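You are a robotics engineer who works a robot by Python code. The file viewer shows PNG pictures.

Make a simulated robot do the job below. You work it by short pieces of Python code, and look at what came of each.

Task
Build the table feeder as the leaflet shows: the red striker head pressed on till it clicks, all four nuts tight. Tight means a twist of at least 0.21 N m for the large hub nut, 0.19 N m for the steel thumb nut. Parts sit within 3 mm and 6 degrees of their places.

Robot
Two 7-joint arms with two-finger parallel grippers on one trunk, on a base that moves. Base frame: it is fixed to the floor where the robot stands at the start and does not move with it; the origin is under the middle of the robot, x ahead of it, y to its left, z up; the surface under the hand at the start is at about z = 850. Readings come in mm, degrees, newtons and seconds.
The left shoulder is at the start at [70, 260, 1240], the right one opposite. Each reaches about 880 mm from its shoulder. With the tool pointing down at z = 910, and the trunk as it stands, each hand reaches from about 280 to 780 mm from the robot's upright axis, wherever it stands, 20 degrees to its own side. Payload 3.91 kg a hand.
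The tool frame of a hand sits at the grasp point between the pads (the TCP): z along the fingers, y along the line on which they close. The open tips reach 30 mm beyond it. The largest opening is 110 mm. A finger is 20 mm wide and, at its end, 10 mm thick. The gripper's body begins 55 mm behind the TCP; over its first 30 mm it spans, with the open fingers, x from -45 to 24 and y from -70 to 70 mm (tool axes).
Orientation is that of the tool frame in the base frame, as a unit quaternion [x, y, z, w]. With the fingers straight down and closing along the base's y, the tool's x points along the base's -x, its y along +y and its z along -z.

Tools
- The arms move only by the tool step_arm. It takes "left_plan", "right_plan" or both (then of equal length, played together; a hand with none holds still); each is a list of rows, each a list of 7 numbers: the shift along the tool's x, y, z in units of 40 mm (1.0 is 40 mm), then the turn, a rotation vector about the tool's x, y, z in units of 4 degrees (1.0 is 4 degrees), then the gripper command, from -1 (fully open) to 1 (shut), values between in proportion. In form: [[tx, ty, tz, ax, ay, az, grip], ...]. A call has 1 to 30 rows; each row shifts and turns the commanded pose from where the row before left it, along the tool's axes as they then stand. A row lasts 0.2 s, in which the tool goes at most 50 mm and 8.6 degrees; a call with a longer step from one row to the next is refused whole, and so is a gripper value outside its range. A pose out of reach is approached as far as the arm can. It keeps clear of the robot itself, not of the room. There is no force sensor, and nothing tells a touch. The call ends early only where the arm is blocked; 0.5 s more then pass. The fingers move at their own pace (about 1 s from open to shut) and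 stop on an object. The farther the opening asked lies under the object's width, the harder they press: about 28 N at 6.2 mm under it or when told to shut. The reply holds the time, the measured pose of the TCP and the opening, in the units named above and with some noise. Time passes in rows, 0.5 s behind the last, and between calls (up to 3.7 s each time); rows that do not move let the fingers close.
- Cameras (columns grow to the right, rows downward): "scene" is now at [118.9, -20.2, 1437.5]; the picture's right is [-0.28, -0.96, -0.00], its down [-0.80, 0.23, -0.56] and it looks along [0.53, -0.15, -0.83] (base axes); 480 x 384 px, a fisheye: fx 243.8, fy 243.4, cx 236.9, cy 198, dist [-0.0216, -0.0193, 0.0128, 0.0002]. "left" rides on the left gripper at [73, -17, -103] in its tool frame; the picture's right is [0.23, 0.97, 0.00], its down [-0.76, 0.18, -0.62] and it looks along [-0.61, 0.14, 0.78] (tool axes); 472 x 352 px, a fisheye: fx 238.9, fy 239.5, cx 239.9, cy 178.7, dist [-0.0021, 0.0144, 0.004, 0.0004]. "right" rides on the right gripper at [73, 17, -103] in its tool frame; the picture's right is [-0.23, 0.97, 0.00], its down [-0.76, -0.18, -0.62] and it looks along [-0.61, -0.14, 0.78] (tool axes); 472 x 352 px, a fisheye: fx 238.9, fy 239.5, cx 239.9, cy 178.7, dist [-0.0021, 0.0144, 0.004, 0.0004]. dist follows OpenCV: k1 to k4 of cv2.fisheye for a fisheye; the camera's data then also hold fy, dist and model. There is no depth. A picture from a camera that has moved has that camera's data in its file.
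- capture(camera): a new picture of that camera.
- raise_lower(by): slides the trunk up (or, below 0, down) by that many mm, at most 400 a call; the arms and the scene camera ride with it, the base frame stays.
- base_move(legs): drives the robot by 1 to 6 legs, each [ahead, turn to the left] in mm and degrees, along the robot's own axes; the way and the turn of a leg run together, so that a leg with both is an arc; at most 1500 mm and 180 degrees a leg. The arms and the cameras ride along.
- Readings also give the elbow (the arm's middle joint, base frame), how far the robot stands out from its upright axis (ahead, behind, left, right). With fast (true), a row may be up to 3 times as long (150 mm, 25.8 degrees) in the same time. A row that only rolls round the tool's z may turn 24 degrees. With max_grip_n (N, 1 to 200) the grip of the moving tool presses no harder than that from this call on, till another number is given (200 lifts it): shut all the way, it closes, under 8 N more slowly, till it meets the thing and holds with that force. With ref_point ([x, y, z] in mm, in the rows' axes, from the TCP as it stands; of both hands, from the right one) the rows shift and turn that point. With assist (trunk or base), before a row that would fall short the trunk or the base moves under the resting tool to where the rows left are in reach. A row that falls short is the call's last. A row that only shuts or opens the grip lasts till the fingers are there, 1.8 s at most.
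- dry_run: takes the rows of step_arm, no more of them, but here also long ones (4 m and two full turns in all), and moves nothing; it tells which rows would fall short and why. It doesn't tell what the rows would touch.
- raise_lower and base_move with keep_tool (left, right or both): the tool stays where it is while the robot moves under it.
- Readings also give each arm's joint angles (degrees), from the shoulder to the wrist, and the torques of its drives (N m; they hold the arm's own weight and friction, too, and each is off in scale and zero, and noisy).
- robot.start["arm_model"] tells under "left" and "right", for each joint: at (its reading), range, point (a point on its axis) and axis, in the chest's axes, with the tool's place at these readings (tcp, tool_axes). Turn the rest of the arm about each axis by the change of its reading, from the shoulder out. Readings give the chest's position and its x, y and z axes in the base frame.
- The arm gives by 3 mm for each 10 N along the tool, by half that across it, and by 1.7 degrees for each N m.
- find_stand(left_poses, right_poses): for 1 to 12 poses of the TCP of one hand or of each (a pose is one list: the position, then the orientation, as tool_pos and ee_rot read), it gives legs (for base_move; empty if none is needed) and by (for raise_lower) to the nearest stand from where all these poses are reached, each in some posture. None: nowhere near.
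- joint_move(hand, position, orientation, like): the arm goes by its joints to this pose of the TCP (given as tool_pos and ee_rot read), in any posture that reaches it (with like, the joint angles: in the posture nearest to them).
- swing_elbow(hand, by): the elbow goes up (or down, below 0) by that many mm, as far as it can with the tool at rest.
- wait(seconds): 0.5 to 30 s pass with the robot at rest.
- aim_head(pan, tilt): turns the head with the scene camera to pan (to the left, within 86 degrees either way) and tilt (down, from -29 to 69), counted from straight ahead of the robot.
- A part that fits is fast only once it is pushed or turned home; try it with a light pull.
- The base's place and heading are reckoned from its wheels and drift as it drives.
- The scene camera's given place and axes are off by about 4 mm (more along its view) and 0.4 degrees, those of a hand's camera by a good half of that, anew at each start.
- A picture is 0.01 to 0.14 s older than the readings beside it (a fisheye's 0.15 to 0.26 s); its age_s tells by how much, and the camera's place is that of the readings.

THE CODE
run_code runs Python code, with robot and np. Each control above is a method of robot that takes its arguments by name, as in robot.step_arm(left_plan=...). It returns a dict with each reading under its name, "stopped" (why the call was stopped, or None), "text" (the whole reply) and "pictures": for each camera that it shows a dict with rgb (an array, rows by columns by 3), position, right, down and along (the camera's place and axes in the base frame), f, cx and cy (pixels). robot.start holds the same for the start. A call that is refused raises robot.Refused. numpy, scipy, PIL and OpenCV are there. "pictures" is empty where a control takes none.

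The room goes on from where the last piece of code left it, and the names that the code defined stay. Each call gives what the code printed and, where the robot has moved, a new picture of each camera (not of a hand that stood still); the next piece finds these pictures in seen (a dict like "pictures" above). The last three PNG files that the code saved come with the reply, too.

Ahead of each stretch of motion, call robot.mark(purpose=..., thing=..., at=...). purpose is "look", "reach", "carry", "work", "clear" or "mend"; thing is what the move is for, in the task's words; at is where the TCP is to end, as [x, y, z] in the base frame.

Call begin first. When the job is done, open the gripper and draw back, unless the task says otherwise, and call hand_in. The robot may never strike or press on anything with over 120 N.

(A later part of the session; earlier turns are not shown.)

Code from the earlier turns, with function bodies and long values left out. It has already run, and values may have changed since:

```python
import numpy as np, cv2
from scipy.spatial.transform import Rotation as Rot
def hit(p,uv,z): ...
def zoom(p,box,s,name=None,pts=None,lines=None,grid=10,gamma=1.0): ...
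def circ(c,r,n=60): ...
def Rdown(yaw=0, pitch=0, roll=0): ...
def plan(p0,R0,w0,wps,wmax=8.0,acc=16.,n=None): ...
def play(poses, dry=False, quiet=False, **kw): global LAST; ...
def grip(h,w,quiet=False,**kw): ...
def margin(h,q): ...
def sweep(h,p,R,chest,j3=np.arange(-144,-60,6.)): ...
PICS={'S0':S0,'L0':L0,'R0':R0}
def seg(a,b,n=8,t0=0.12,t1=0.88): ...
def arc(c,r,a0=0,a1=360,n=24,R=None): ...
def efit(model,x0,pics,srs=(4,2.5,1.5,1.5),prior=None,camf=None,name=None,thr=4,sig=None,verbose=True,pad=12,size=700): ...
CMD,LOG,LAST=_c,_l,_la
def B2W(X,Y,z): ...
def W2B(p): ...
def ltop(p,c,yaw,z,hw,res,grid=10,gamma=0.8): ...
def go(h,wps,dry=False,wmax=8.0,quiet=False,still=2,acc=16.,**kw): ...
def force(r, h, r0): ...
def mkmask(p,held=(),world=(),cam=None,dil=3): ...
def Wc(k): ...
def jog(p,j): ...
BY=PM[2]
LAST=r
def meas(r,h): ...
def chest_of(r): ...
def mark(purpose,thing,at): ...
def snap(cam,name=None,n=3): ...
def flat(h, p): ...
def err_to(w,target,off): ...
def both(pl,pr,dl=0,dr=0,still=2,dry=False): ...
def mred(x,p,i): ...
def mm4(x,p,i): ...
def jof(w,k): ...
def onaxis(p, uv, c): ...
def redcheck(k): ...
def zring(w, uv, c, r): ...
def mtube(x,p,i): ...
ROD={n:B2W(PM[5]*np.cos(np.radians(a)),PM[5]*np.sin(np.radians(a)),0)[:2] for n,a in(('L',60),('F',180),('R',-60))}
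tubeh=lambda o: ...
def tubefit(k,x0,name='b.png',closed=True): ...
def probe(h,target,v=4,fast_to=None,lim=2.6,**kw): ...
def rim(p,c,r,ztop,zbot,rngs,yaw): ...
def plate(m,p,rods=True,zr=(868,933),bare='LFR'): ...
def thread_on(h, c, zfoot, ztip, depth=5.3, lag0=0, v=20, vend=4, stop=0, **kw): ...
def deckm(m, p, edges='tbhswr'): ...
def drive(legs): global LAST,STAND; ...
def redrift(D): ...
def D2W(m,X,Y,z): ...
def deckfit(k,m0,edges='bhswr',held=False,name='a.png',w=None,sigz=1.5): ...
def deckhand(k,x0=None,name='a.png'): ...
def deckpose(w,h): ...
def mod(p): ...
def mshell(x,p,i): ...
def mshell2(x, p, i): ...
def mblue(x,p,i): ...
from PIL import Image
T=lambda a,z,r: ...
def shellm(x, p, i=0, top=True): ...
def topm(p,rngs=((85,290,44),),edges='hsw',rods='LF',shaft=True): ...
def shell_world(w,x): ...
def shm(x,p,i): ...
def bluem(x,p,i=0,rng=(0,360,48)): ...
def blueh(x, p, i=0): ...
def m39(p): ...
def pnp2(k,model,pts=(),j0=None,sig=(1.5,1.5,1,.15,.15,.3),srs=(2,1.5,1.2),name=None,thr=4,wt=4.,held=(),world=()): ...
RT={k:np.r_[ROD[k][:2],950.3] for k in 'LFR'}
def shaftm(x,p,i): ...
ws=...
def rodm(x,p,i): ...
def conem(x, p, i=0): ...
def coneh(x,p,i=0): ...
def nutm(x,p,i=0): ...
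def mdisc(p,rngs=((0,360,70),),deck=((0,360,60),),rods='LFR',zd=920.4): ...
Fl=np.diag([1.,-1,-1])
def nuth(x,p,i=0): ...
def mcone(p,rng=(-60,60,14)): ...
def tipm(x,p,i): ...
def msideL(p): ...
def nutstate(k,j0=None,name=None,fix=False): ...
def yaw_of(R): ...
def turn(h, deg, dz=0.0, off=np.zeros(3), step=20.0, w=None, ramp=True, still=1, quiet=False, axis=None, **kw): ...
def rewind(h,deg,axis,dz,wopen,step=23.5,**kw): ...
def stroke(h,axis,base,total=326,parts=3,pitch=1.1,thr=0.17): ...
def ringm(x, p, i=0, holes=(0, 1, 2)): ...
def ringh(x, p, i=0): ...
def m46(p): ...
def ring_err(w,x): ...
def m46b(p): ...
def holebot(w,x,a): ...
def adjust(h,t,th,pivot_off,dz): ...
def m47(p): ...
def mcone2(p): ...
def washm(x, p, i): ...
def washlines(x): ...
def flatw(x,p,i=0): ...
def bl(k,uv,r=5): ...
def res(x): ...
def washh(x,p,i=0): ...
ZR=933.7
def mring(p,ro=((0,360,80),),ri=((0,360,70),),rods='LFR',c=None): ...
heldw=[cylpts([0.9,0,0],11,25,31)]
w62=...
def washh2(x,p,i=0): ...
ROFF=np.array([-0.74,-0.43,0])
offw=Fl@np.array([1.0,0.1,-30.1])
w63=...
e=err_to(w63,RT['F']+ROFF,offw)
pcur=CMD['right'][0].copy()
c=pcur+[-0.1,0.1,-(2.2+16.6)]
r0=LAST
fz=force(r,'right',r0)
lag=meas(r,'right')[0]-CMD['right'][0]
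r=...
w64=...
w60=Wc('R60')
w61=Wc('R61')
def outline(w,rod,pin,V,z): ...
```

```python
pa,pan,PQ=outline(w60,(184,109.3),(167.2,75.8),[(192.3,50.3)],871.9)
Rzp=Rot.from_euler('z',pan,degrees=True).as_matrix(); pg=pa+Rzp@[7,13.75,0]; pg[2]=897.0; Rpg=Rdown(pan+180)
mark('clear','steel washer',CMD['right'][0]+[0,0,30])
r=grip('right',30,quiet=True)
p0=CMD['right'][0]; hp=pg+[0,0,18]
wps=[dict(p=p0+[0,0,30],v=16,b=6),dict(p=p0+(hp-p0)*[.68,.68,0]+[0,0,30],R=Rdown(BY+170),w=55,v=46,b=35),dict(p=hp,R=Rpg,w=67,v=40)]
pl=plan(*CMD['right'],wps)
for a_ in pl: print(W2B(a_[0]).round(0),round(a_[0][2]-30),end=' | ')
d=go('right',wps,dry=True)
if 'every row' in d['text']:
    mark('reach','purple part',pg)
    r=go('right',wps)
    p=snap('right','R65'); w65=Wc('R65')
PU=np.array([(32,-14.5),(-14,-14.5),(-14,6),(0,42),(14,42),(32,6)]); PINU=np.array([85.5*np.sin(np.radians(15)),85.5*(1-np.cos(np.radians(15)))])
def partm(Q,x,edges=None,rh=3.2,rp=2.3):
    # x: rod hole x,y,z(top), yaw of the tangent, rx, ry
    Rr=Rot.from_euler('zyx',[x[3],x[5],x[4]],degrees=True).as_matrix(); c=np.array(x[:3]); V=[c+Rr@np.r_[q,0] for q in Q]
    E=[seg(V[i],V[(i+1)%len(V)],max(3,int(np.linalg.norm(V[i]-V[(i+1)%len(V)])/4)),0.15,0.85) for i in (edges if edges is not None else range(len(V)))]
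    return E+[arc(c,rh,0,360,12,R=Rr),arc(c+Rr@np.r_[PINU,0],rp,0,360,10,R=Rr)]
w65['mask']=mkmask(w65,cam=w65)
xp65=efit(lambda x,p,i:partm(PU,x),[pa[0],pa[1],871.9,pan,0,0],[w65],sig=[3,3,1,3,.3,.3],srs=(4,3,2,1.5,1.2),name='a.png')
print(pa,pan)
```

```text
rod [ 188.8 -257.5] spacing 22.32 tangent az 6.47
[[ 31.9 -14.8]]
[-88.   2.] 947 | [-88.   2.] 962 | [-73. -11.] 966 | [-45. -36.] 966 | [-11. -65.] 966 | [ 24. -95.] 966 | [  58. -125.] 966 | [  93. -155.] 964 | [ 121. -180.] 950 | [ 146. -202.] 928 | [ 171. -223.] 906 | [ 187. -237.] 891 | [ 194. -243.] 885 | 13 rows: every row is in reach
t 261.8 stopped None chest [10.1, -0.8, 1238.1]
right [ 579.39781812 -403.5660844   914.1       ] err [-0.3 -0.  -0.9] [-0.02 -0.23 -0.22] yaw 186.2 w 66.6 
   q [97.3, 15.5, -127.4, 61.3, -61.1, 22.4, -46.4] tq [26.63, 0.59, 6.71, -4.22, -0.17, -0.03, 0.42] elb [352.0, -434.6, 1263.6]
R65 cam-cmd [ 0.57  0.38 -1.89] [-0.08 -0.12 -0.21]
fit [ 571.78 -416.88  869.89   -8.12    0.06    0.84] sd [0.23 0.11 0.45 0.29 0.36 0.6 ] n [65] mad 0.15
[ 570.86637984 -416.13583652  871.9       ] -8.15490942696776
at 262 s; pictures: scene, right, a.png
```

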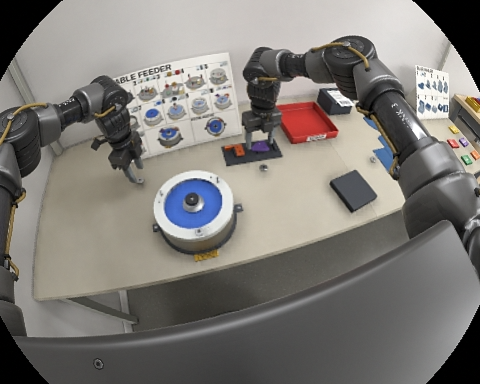

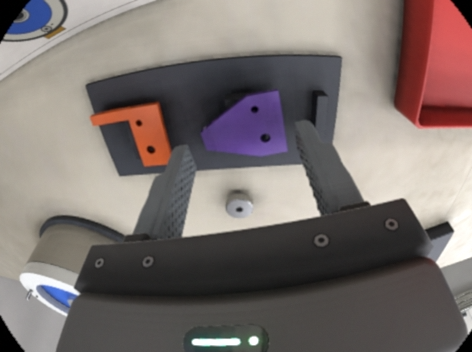

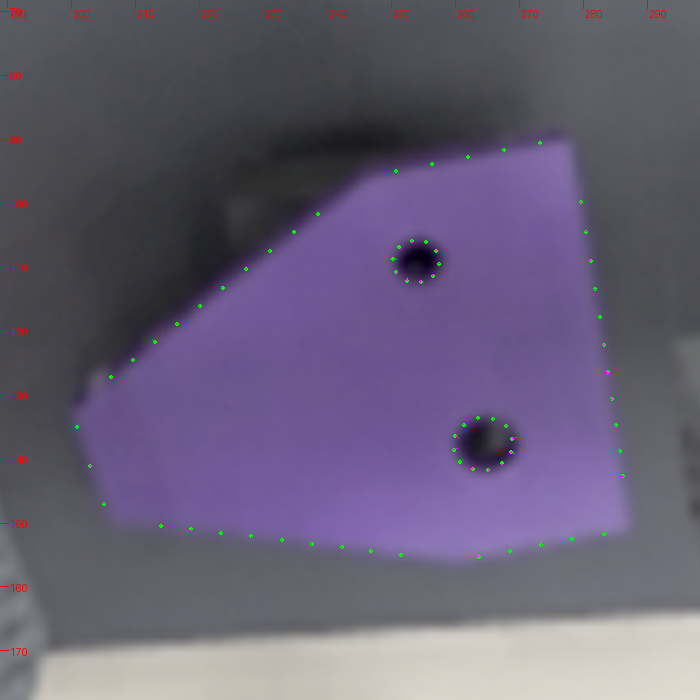

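```python
def partm2(Q,x,p,th=4.0,edges=None,rh=3.25,rp=2.4):
    Rr=Rot.from_euler('zyx',[x[3],x[5],x[4]],degrees=True).as_matrix(); c=np.array(x[:3]); V=[c+Rr@np.r_[q,0] for q in Q]; E=[]
    area=sum(Q[i][0]*Q[(i+1)%len(Q)][1]-Q[i][1]*Q[(i+1)%len(Q)][0] for i in range(len(Q)))
    for i in (edges if edges is not None else range(len(V))):
        a,b=V[i],V[(i+1)%len(V)]; n=np.cross(b-a,Rr[:,2])*np.sign(area); d=-Rr[:,2]*th if (p['position']-a)@n>0 else 0
        E.append(seg(a+d,b+d,max(3,int(np.linalg.norm(a-b)/4)),0.15,0.85))
    return E+[arc(c,rh,0,360,12,R=Rr),arc(c+Rr@np.r_[PINU,0],rp,0,360,10,R=Rr)]
xp65=efit(lambda x,p,i:partm2(PU,x,p),[pa[0],pa[1],871.9,pan,0,0],[w65],sig=[3,3,1,3,.2,.2],srs=(4,3,2,1.5,1.2),name='a.png')
Rzp=Rot.from_euler('z',xp65[3],degrees=True).as_matrix(); pg=xp65[:3]+Rzp@[7,13.75,0]; pg[2]=xp65[2]-4-1+30; Rpg=Rdown(xp65[3]+180); print(pg,CMD['right'][0])
r0=LAST
r=go('right',[dict(p=pg+[0,0,4],R=Rpg,v=8,b=1),dict(p=pg,v=3)],still=0); print(force(r,'right',r0))
r=grip('right',0)
p=snap('right','R66'); f=flat('right',p)
zoom(p,(180,90,310,190),8,'b.png',gamma=0.7)
```

```text
fit [ 570.05 -416.76  867.43   -8.08    0.09    0.  ] sd [0.21 0.1  0.39 0.28 0.28 0.26] n [62] mad 0.12
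[ 578.91258072 -404.128251    892.43091865] [ 579.74603394 -403.51782387  915.        ]
t 262.9 stopped None chest [10.0, -0.1, 1234.6]
right [ 580.29897645 -404.16434327  890.4       ] err [ 1.4 -0.  -2. ] [-0.02 -0.34 -0.3 ] yaw 186.2 w 66.6 
   q [93.9, 15.5, -124.6, 58.5, -62.1, 19.9, -48.8] tq [26.67, 0.33, 6.54, -3.7, -0.16, -0.05, 0.42] elb [353.4, -434.9, 1245.0]
[ 0.9 -0.5 -0.4]
t 263.9 stopped None chest [10.1, -0.1, 1234.5]
right [ 579.29897832 -404.16627661  890.1       ] err [ 0.4 -0.  -2.3] [-0.02 -0.23 -0.3 ] yaw 186.2 w 54.6 
   q [93.9, 15.4, -124.7, 58.3, -62.1, 20.1, -49.1] tq [26.89, 0.11, 6.46, -4.14, -0.29, 0.01, 0.41] elb [353.7, -435.8, 1241.5]
R66 cam-cmd [ 1.12  1.17 -1.57] [-0.   -0.11 -0.16]
at 264 s; pictures: scene, right, a.png, b.png
```

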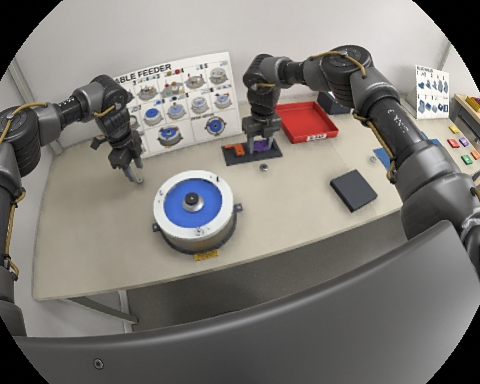

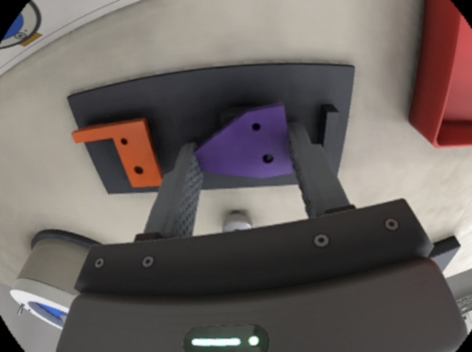

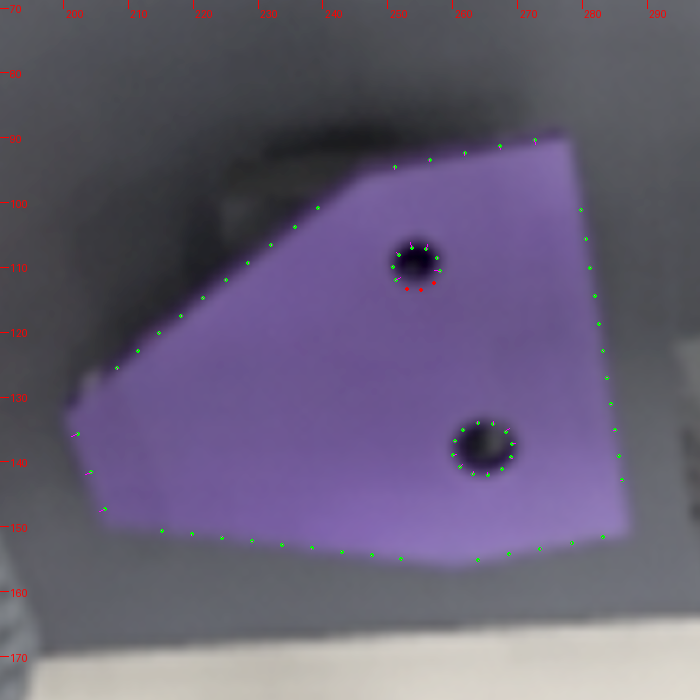

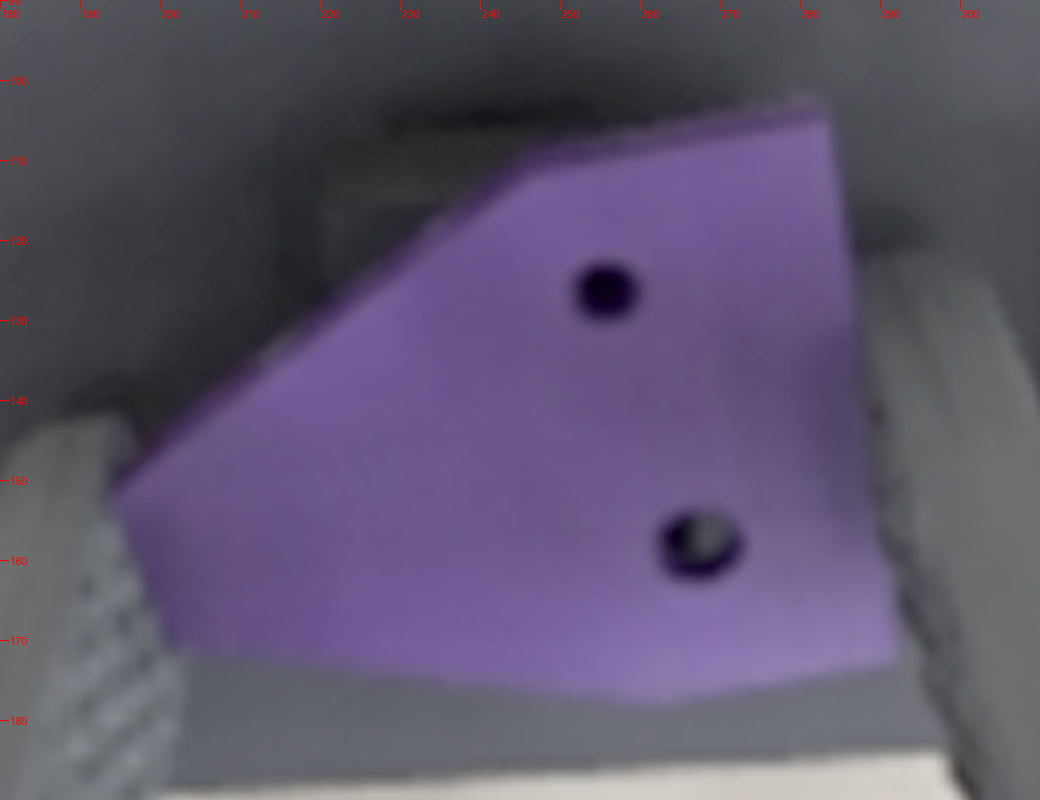

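```python
def partf(Q,x,p,edges=None,rh=3.25,rp=2.4,s=1.0): return partm2(Q*s,x,p,th=0,edges=edges,rh=rh,rp=rp)
w60['mask']=mkmask(w60,cam=w60); w61['mask']=mkmask(w61,cam=w61)
for k,w_ in(('R60',w60),('R61',w61),('R65',w65)):
    x=efit(lambda x,p,i:partf(PU,x,p,s=x[6]),[pa[0],pa[1],871,pan,0,0,1],[w_],sig=[3,3,3,3,.05,.05,.03],srs=(4,3,2,1.5,1.2))
f=flat('right',PICS['R66'])
xp66=efit(lambda x,p,i:partf(PU,x,p,edges=(1,2,4,5),s=x[6]),[-7,-13.75,-22,0,0,0,1],[f],sig=[3,3,3,3,.5,.5,.02],srs=(6,4,3,2,1.5,1.2),name='a.png')
# the three views together, offsets as read
ws=[jog(Wc(k),np.r_[0.5*(PICS[k]['read'][0]-PICS[k]['cmd'][0]),0,0,0]) for k in('R57','R60','R61','R65')]
for w_ in ws: w_['mask']=mkmask(w_,cam=w_)
x=efit(lambda x,p,i:partf(PU,x,p,s=x[6]),[pa[0],pa[1],870.5,pan,0,0,1],ws,sig=[3,3,3,3,.05,.05,.03],srs=(4,3,2,1.5))
```

```text
fit [ 570.83 -416.06  872.01   -8.03   -0.      0.01    1.  ] sd [0.19 0.26 0.7  0.18 0.07 0.07 0.01] n [65] mad 0.05
Traceback (most recent call last):
  File "code190", line 4, in <module>
    x=efit(lambda x,p,i:partf(PU,x,p,s=x[6]),[pa[0],pa[1],871,pan,0,0,1],[w_],sig=[3,3,3,3,.05,.05,.03],srs=(4,3,2,1.5,1.2))
ValueError: operands could not be broadcast together with shapes (64,2) (65,2)
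at 264 s; pictures: none, as the robot has not moved
```

```python
def partf(Q,x,p,edges=None,rh=3.25,rp=2.4,s=1.0):
    Rr=Rot.from_euler('zyx',[x[3],x[5],x[4]],degrees=True).as_matrix(); c=np.array(x[:3]); V=[c+Rr@np.r_[q*s,0] for q in Q]; E=[]
    for i in (edges if edges is not None else range(len(V))):
        E.append(seg(V[i],V[(i+1)%len(V)],max(3,int(np.linalg.norm(Q[i]-Q[(i+1)%len(V)])/4)),0.15,0.85))
    return E+[arc(c,rh,0,360,12,R=Rr),arc(c+Rr@np.r_[PINU,0],rp,0,360,10,R=Rr)]
for k,w_ in(('R60',w60),('R61',w61),('R65',w65)):
    x=efit(lambda x,p,i:partf(PU,x,p,s=x[6]),[pa[0],pa[1],871,pan,0,0,1],[w_],sig=[3,3,3,3,.05,.05,.03],srs=(4,3,2,1.5,1.2))
f=flat('right',PICS['R66'])
xp66=efit(lambda x,p,i:partf(PU,x,p,edges=(1,2,4,5),s=x[6]),[-7,-13.75,-22,0,0,0,1],[f],sig=[3,3,3,3,.5,.5,.02],srs=(6,4,3,2,1.5,1.2),name='a.png')
ws=[jog(Wc(k),np.r_[0.5*(PICS[k]['read'][0]-PICS[k]['cmd'][0]),0,0,0]) for k in('R57','R60','R61','R65')]
for w_ in ws: w_['mask']=mkmask(w_,cam=w_)
x=efit(lambda x,p,i:partf(PU,x,p,s=x[6]),[pa[0],pa[1],870.5,pan,0,0,1],ws,sig=[3,3,3,3,.05,.05,.03],srs=(4,3,2,1.5))
```

```text
fit [ 570.83 -416.06  872.01   -8.03   -0.      0.01    1.  ] sd [0.19 0.26 0.7  0.18 0.07 0.07 0.01] n [65] mad 0.05
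fit [ 570.82 -416.34  870.24   -7.98   -0.01    0.01    0.99] sd [0.17 0.26 0.58 0.2  0.07 0.07 0.01] n [63] mad 0.12
fit [ 571.65 -416.84  869.62   -8.05   -0.      0.02    1.  ] sd [0.72 0.15 1.32 0.26 0.07 0.07 0.01] n [65] mad 0.19
fit [ -5.91 -13.92 -19.58  -0.45  -0.05  -0.12   1.  ] sd [0.67 0.11 1.02 0.38 0.49 0.57 0.01] n [50] mad 0.11
fit [ 571.6  -416.79  871.34   -8.47    0.      0.      0.98] sd [0.06 0.07 0.16 0.16 0.07 0.07 0.  ] n [38, 59, 62, 48] mad 0.33
at 264 s; pictures: a.png
```

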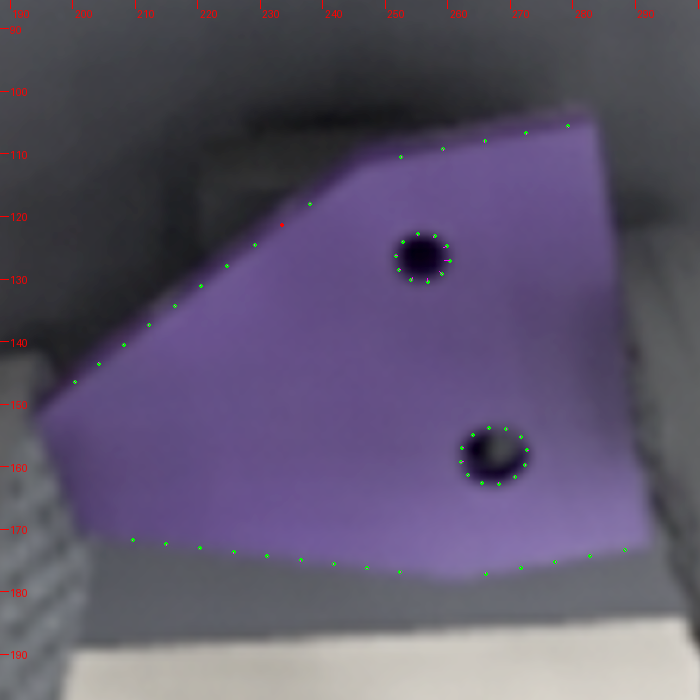

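```python
pg2=CMD['right'][0]+[0,0,5.3]
mark('mend','purple part',pg2)
r=grip('right',62,quiet=True)
r=go('right',[dict(p=pg2,v=4)],still=0,quiet=True)
r=grip('right',0)
p=snap('right','R67'); f=flat('right',p)
xp67=efit(lambda x,p,i:partf(PU,x,p,edges=(1,2,4,5),s=x[6]),[-6,-13.9,-25.3,-0.4,0,0,1],[f],sig=[3,3,1,3,.5,.5,.005],srs=(4,3,2,1.5,1.2),name='a.png')
```

```text
t 266.5 stopped None chest [10.1, -0.0, 1234.6]
right [ 579.49859127 -403.96589032  896.5       ] err [ 0.6  0.2 -1.2] [ 0.11 -0.12 -0.3 ] yaw 186.2 w 55.1 
   q [94.4, 15.4, -124.6, 58.4, -62.6, 20.5, -49.1] tq [26.34, 0.03, 6.53, -4.07, -0.25, 0.02, 0.4] elb [354.3, -435.8, 1247.1]
R67 cam-cmd [ 2.93 -0.86 -3.25] [ 0.06 -0.12 -0.12]
fit [ -6.04 -13.91 -24.73  -0.44  -0.08  -0.2    1.  ] sd [0.5  0.11 0.79 0.36 0.49 0.57 0.01] n [51] mad 0.12
at 267 s; pictures: scene, right, a.png
```

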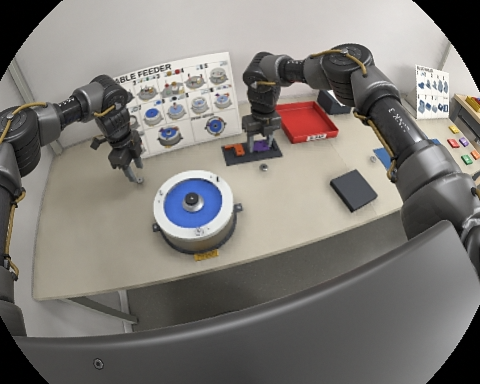

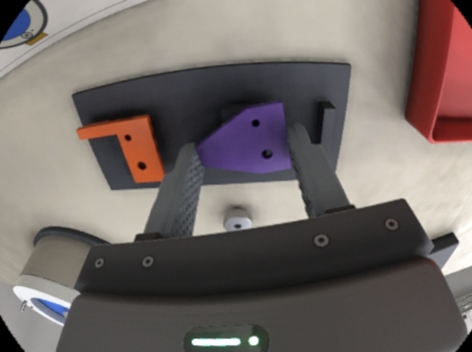

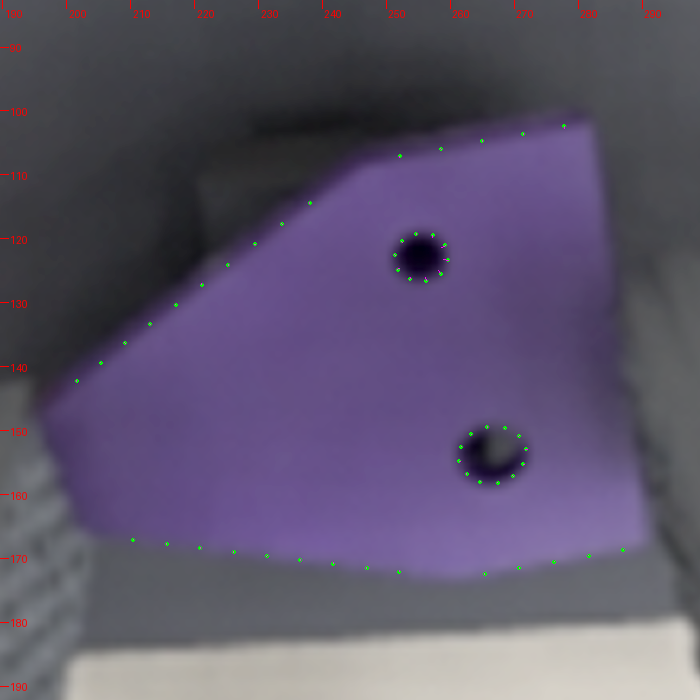

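```python
xph=np.array([-6.4,-13.87,-25.3,-0.44,0,0]); OFFP=Fl@(xph[:3]-[0,0,4.0])
Rpl=Rdown(BY+330+0.44); hovp=RT['L']+ROFF+[0,0,9]-Rpl@OFFP-np.array([1.0,-1.0,-1.3])
p0=CMD['right'][0]
wps=[dict(p=p0+[0,0,24],v=10,b=4),dict(p=p0+(hovp-p0)*[.3,.3,0]+[0,0,106],R=Rdown(BY+232),v=40,b=35),dict(p=hovp+[0,0,11],R=Rpl,v=40,b=3),dict(p=hovp,v=6)]
pl=plan(*CMD['right'],wps,acc=13)
for a_ in pl: print(W2B(a_[0]).round(0),round(a_[0][2]-30),end=' | ')
d=go('right',wps,dry=True,acc=13)
o=sweep('right',hovp,Rpl,chest_of(LAST)); print([(q.round(0),round(float(margin('right',q)))) for q in o[:3]])
```

```text
[ 194. -244.] 876 | [ 194. -244.] 886 | [ 192. -242.] 893 | [ 188. -234.] 900 | [ 182. -222.] 911 | [ 173. -206.] 925 | [ 165. -190.] 939 | [ 156. -174.] 954 | [ 147. -157.] 965 | [ 138. -140.] 971 | [ 129. -123.] 973 | [ 120. -106.] 973 | [111. -89.] 973 | [101. -71.] 973 | [ 92. -54.] 972 | [ 83. -36.] 972 | [ 74. -19.] 972 | [64. -2.] 972 | [55. 16.] 972 | [46. 33.] 971 | [37. 49.] 971 | [32. 59.] 971 | [29. 64.] 970 | [29. 65.] 965 | [29. 65.] 960 | 25 rows: every row is in reach
[(array([ 104.,  -10., -108.,   83.,  -71.,   17., -146.]), 13), (array([ 108.,  -11., -114.,   85.,  -64.,   20., -143.]), 12), (array([ 112.,  -13., -120.,   86.,  -56.,   24., -140.]), 10)]
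at 267 s; pictures: scene
```

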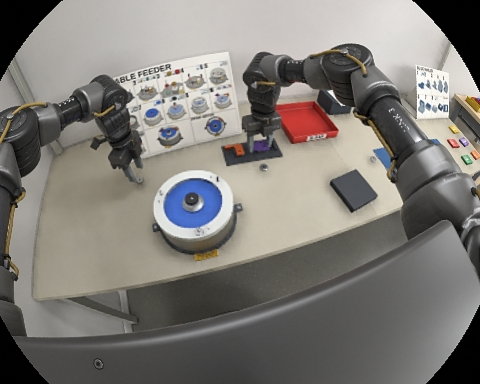

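```python
mark('carry','purple part',hovp+[0,0,-25])
r=go('right',wps,acc=13)
p=snap('right','R68'); f=flat('right',p)
xp68=efit(lambda x,p,i:partf(PU,x,p,edges=(1,2),s=1.0),xph,[f],sig=[3,3,.2,3,.5,.5],srs=(3,2,1.5,1.2),name='b.png')
def hull_part(Q,x,th=4.5,grow=1.5):
    Rr=Rot.from_euler('z',x[3],degrees=True).as_matrix(); c=Q.mean(0)
    return np.array([Fl@(x[:3]+Rr@np.r_[q+(q-c)/np.linalg.norm(q-c)*grow,z]) for q in Q for z in(0.5,-th)])
heldp=[hull_part(PU,xph)]
w68=pnp2('R68',lambda p:mring(p,rods=''),j0=[1,-1,-1.3,0,0,-0.2],held=heldp,srs=(5,3,2,1.5,1.2),sig=(1.5,1.5,1.5,.15,.15,.05),name='a.png')
print(jof(w68,'R68'))
```

```text
t 272.0 stopped None chest [10.5, -0.6, 1236.1]
right [497.74101864 -63.92332046 987.9       ] err [ 0.4 -0.6 -2. ] [-0.11  0.04 -0.26] yaw 330.2 w 0.1 
   q [113.7, -14.1, -123.4, 86.1, -52.0, 25.3, -137.7] tq [20.8, 5.7, 6.84, -4.5, -0.24, 0.01, 0.43] elb [368.0, -238.3, 1366.3]
R68 cam-cmd [ 2.82  0.42 -2.79] [-0.16 -0.04 -0.36]
fit [ -5.55 -13.45 -25.27  -3.51  -0.09   0.3 ] sd [0.25 0.34 0.27 1.27 0.68 0.75] n [8] mad 0.13
fit [-0.27 -0.58  0.51 -0.09 -0.19  0.  ] sd [0.26 0.13 0.45 0.14 0.14 0.07] n [80] mad 0.12
[ 0.7298346  -1.57895244 -0.7884544 ]
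at 272 s; pictures: scene, right, b.png, a.png
```

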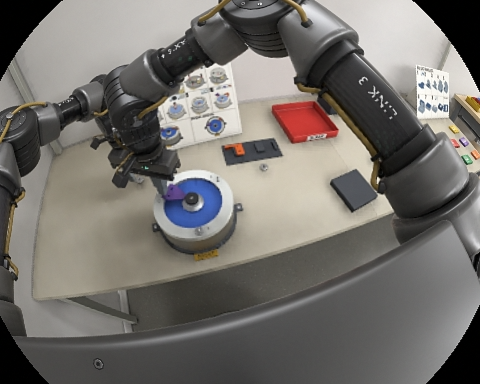

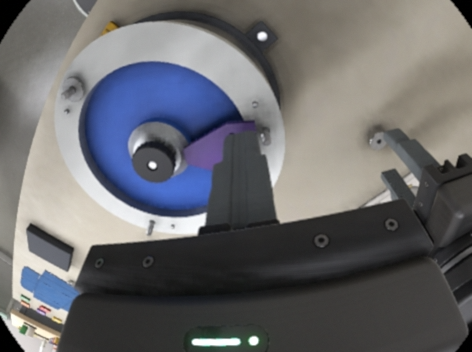

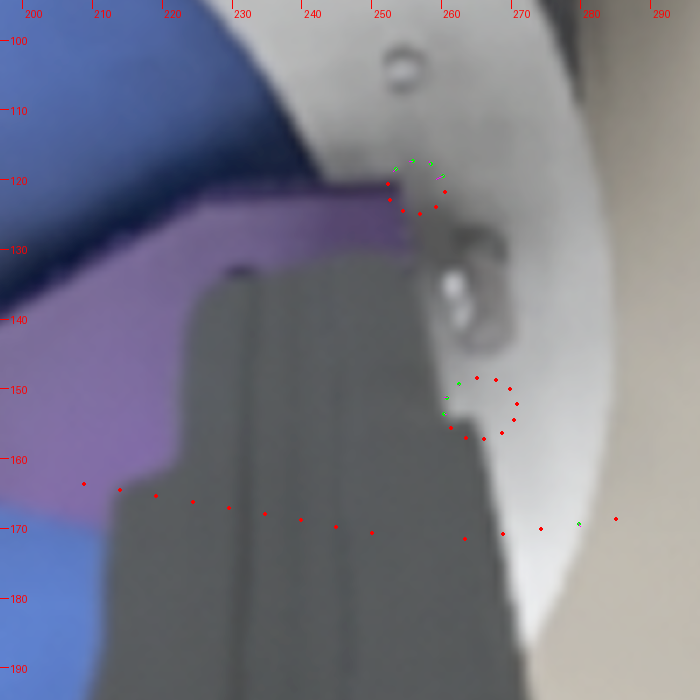

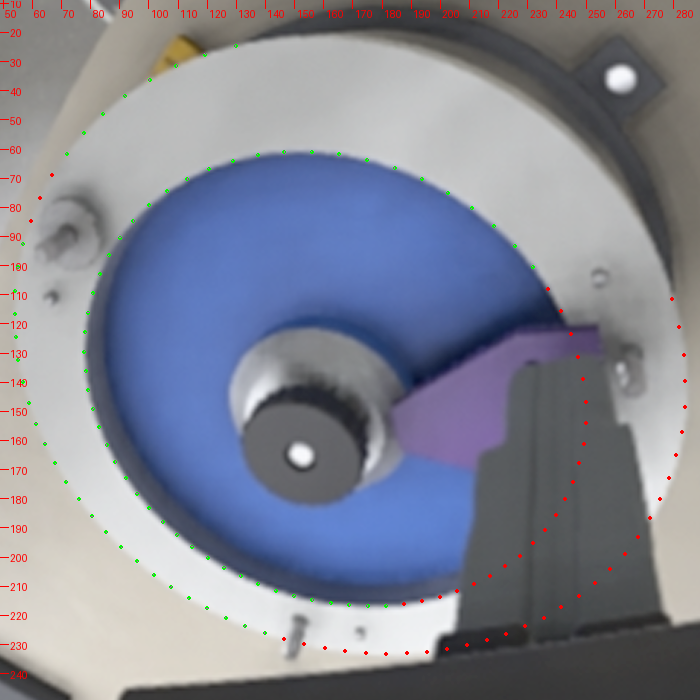

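```python
mark('mend','purple part',CMD['right'][0])
r=grip('right',74)
r=play({'right':[tuple(CMD['right'])]},quiet=True)
p=snap('right','R69',n=6); s=snap('scene','S16',n=8)
zoom(p,(150,80,300,210),8,'a.png',gamma=0.8); zoom(s,(145,165,215,225),14,'b.png')
```

```text
t 273.0 stopped None chest [10.5, -0.8, 1236.1]
right [497.54043901 -63.62370769 987.4       ] err [ 0.2 -0.3 -2.5] [-0.11  0.04 -0.26] yaw 330.2 w 73.4 
   q [113.6, -14.1, -123.4, 86.1, -52.0, 25.3, -137.7] tq [21.05, 4.81, 6.74, -4.69, -0.29, 0.03, 0.39] elb [368.0, -238.3, 1366.3]
R69 cam-cmd [ 2.56  0.74 -3.24] [-0.14 -0.01 -0.37]
at 273 s; pictures: scene, right, a.png, b.png
```

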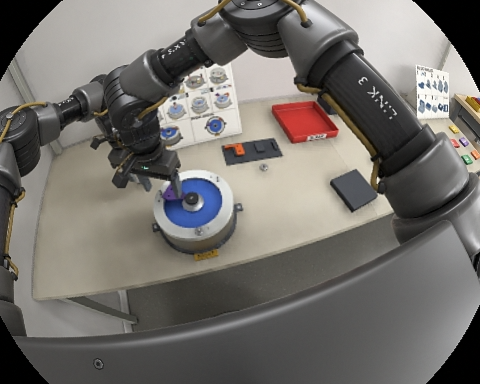

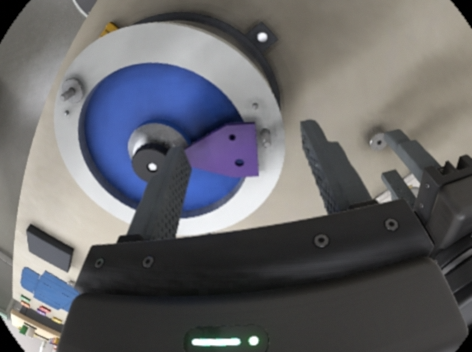

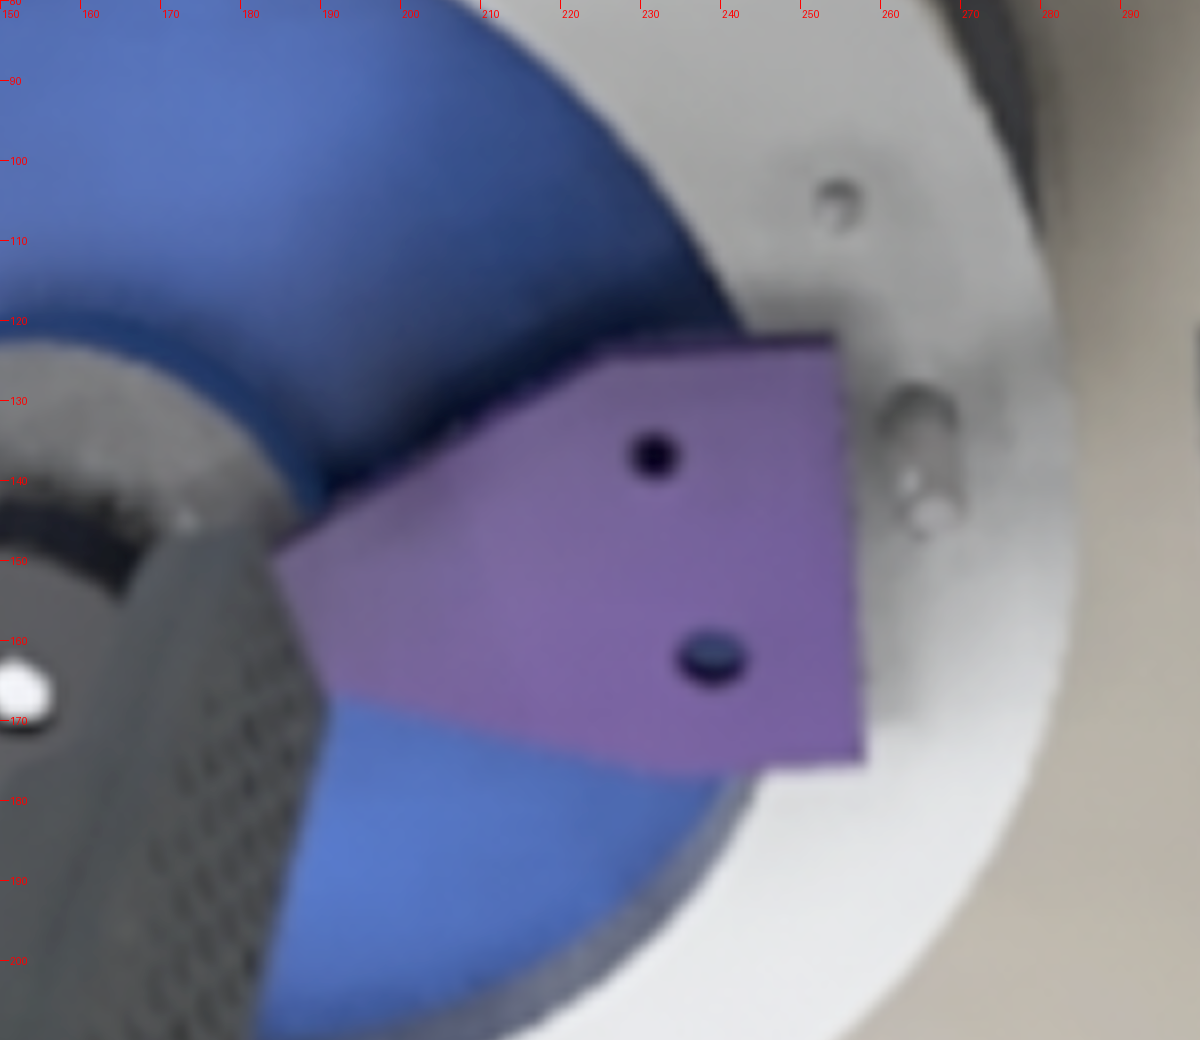

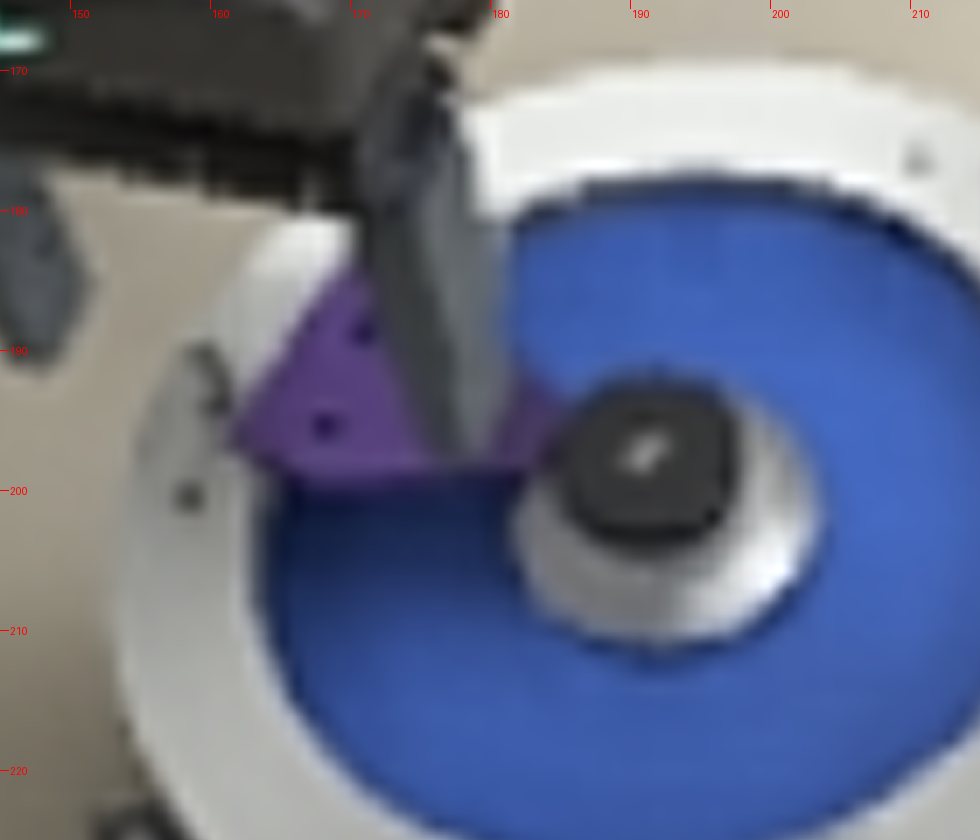

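```python
w69=pnp2('R69',lambda p:mring(p,ro=((60,200,30),(215,300,16),(-10,60,14)),ri=((75,290,40),(0,25,5)),rods=''),j0=[0.7,-1.5,-0.8,0,0,-0.2],srs=(3,2,1.5,1.2),sig=(1.5,1.5,1.5,.15,.15,.05))
print(jof(w69,'R69'))
a_=hit(w69,(239,162.3),938); b_=hit(w69,(231.8,137),938); d=b_-a_; an=np.degrees(np.arctan2(d[1],d[0]))-7.5; print(W2B(a_),np.linalg.norm(d),an-BY)
xq=efit(lambda x,p,i:partf(PU,x,p,edges=(0,1,2,4,5)),[a_[0],a_[1],938,an,0,0],[w69],sig=[3,3,1,5,5,5],srs=(4,3,2,1.5,1.2),name='a.png')
Rq_=Rot.from_euler('zyx',[xq[3],xq[5],xq[4]],degrees=True).as_matrix()
for q in list(PU)+[(0,0)]:
    X_=xq[:3]+Rq_@np.r_[q,0]; b=W2B(X_); print(q,b.round(1),'R',np.hypot(*b).round(1),'z',X_[2].round(1))
print('tangent az',xq[3]-BY)
# the rod and the pin in this picture
for nm_,uv,z in(('rod tip',(266.2,144.2),950.3),('pin',(254.8,106.3),ZR+3.3),('hole',(264.8,132.3),ZR)):
    q=W2B(hit(w69,uv,z)); print(nm_,q.round(2),np.hypot(*q).round(2),np.degrees(np.arctan2(q[1],q[0])).round(2))
print(W2B(RT['L']),W2B(RT['L']+ROFF))
zoom(PICS['R65'],(190,110,230,160),18,'b.png',gamma=0.6)
zoom(PICS['R53'],(30,180,75,220),18,'c.png',gamma=0.5)
```

```text
fit [-0.39  0.49 -1.77 -0.23 -0.04 -0.  ] sd [0.2  0.14 0.23 0.12 0.13 0.07] n [74] mad 0.12
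[ 0.31483023 -1.01130991 -2.56905819]
[47.03697609 44.86116573] 22.32686413656095 142.83766301325187
fit [510.28 -88.31 937.35 128.27   1.94  -2.08] sd [0.31 0.47 0.82 0.63 0.78 0.89] n [58] mad 0.13
[ 32.  -14.5] [30.6 75.3] R 81.2 z 938.2
[-14.  -14.5] [67.3 47.5] R 82.3 z 938.0
[-14.   6.] [54.9 31.2] R 63.1 z 937.0
[ 0. 42.] [22. 11.] R 24.6 z 935.3
[14. 42.] [10.9 19.4] R 22.2 z 935.3
[32.  6.] [18.2 58.9] R 61.7 z 937.2
(0, 0) [47.4 44.4] R 64.9 z 937.3
tangent az 142.89265769443443
rod tip [42.18 73.83] 85.03 60.26
pin [21.36 82.84] 85.55 75.54
hole [42.46 74.33] 85.6 60.27
[42.78225086 74.10103215] [42.17482546 73.49809402]
at 273 s; pictures: a.png, b.png, c.png
```

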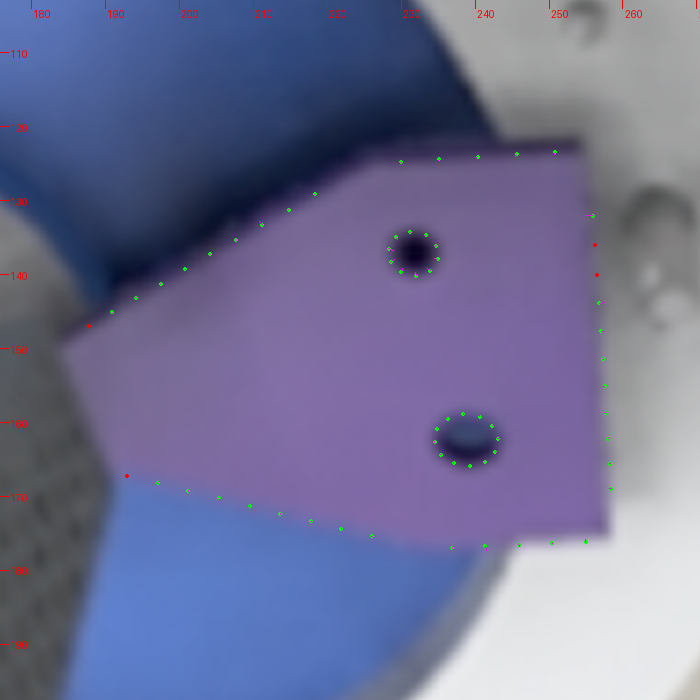

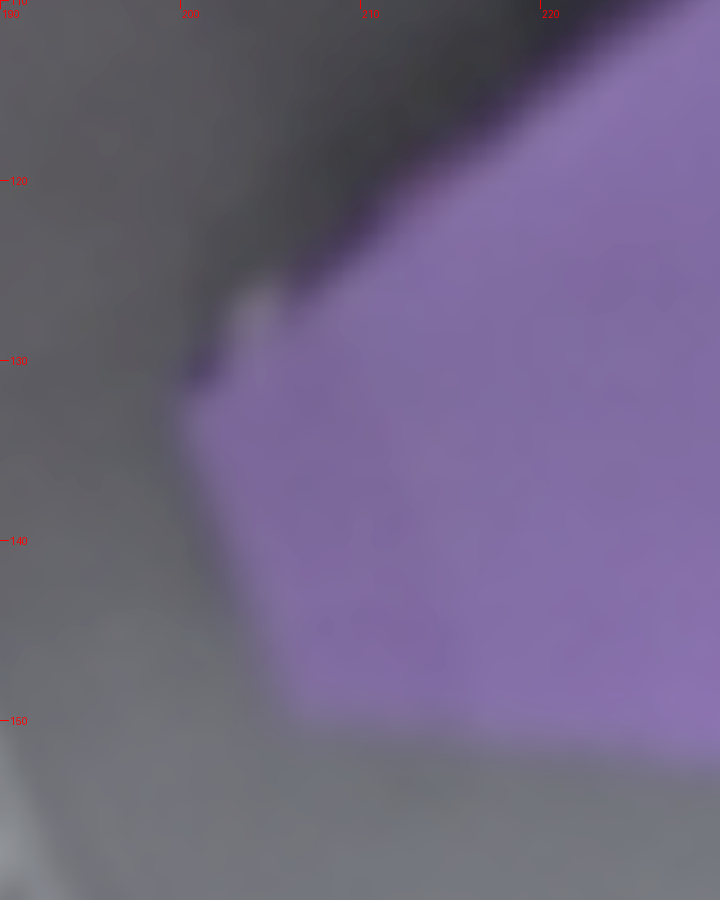

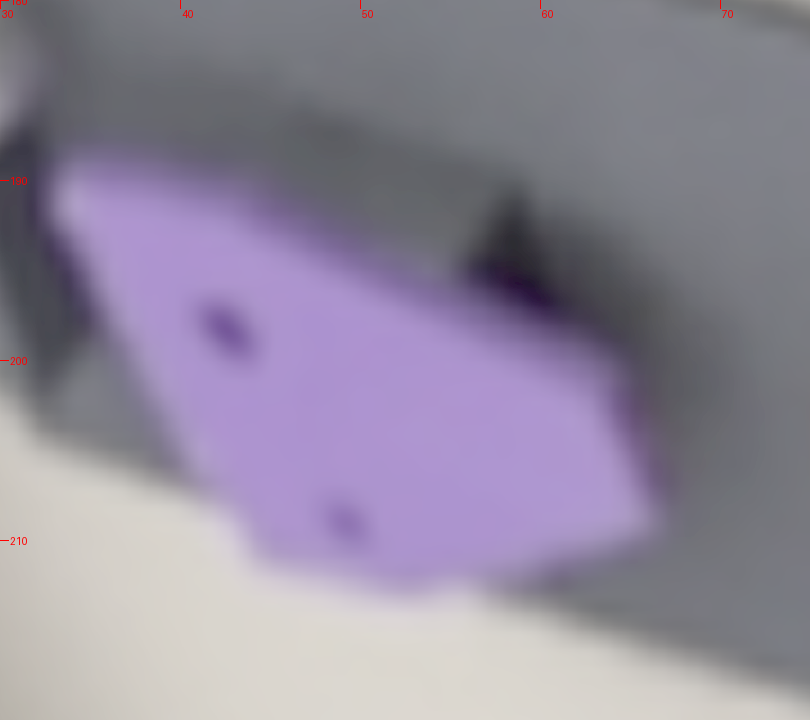

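```python
oa,oan,OQ=outline(w60,(74.7,128.7),(60.8,100.8),[(74.2,76.8),(96,143.3),(71.8,147.7),(52,98.3),(25,106.5),(21.2,97.3)],871.7)
Rzo=Rot.from_euler('z',oan,degrees=True).as_matrix(); og=oa+Rzo@[30,40,0]; og[2]=918; Rog=Rdown(oan+90)
p0=CMD['right'][0]
wr=[dict(p=p0+[0,0,10],v=12,b=4),dict(p=p0+(og-p0)*[.35,.35,0]+[0,0,10],R=Rdown(BY+250),v=40,b=10),dict(p=p0+(og-p0)*[.75,.75,0]+[0,0,8],R=Rdown(BY+160),w=40,v=40,b=25),dict(p=og,R=Rog,w=30,v=30)]
Rzq=Rot.from_euler('z',xq[3],degrees=True).as_matrix(); qg=xq[:3]+Rzq@[9,0,0]; qg[2]=ZR+30; Rqg=Rdown(xq[3]+90)
hq=qg+[0,0,24]+[0.3,-1.0,1.3]; p1=CMD['left'][0]
wl=[dict(p=p1+(hq-p1)*[.3,.3,0]+[0,0,72],v=36,b=25),dict(p=hq+[0,0,6],R=Rqg,w=56,v=30,b=3),dict(p=hq,v=6)]
pr=plan(*CMD['right'],wr,wmax=13); pl=plan(*CMD['left'],wl)
dl=max(len(pr)-len(pl)+3,12); print(len(pr),len(pl),dl)
for a_ in pr: print(W2B(a_[0]).round(0),round(a_[0][2]-30),round(yaw_of(a_[1])),end=' | ')
print()
for a_ in pl: print(W2B(a_[0]).round(0),round(a_[0][2]-30),round(yaw_of(a_[1])),end=' | ')
d=both(pl,pr,dl=dl,dry=True)
```

```text
rod [ 190.2 -174.6] spacing 22.36 tangent az -2.12
[[ 35.1 -15. ]
 [-13.9 -13.7]
 [-14.5  10.6]
 [ 25.7  10.1]
 [ 26.2  41.3]
 [ 33.9  41.4]]
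22 9 16
[29. 65.] 969 330 | [33. 60.] 970 325 | [42. 52.] 970 315 | [52. 41.] 970 302 | [63. 29.] 970 289 | [74. 18.] 970 277 | [85.  7.] 970 264 | [95. -4.] 970 251 | [106. -16.] 970 238 | [117. -27.] 969 225 | [128. -39.] 969 212 | [139. -50.] 969 200 | [150. -61.] 968 187 | [161. -73.] 968 174 | [171. -83.] 964 161 | [181. -93.] 955 148 | [ 190. -102.] 941 136 | [ 198. -111.] 927 123 | [ 207. -120.] 912 110 | [ 215. -128.] 900 98 | [ 220. -134.] 891 91 | [ 222. -136.] 888 88 | 
[171. 150.] 904 245 | [159. 140.] 925 245 | [142. 128.] 953 245 | [121. 111.] 966 243 | [98. 93.] 966 240 | [74. 75.] 966 237 | [52. 58.] 965 234 | [41. 49.] 964 233 | [41. 49.] 959 233 | 25 rows: every row is in reach
at 273 s; pictures: scene
```

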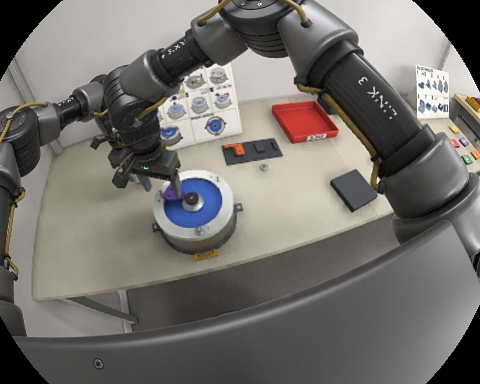

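```python
mark('mend','purple part',qg)
try:
    r=both(pl,pr,dl=dl)
except robot.Refused as e_:
    print('refused',e_)
    pr=plan(*CMD['right'],wr,wmax=8.4); dl=len(pr)-len(pl)+1; print(len(pr))
    r=both(pl,pr,dl=dl)
pL=snap('left','L51'); p=snap('right','R70')
zoom(pL,(160,50,330,210),7,'a.png',gamma=0.8); zoom(p,(170,30,330,190),7,'b.png',gamma=0.7)
```

```text
refused row 3 steps farther than a row can; nothing moved
32
t 280.9 stopped None chest [10.9, -1.5, 1235.8]
left [504.27329336 -80.6107225  988.1       ] err [-0.7  1.6 -0.9] [-0.15  0.07 -0.23] yaw 232.7 w 55.9 
   q [105.5, 5.2, -110.4, 97.1, -69.1, 13.1, 53.9] tq [18.7, 0.87, 7.11, -1.79, 0.09, -0.05, -0.12] elb [503.8, 147.1, 1329.8]
right [ 634.31018061 -306.45973834  916.5       ] err [ 0.9  0.1 -1.5] [ 0.16 -0.02  0.18] yaw 88.1 w 30.6 
   q [90.3, -4.8, -123.6, 29.0, -72.3, 29.3, 41.0] tq [27.47, 0.93, 4.08, -4.54, -0.26, -0.03, 0.34] elb [389.3, -305.1, 1220.7]
L51 cam-cmd [-0.94  1.84  0.42] [-0.2   0.13 -0.16]
R70 cam-cmd [ 1.13  0.47 -0.93] [ 0.23 -0.01 -0.01]
at 281 s; pictures: scene, right, left, a.png, b.png
```

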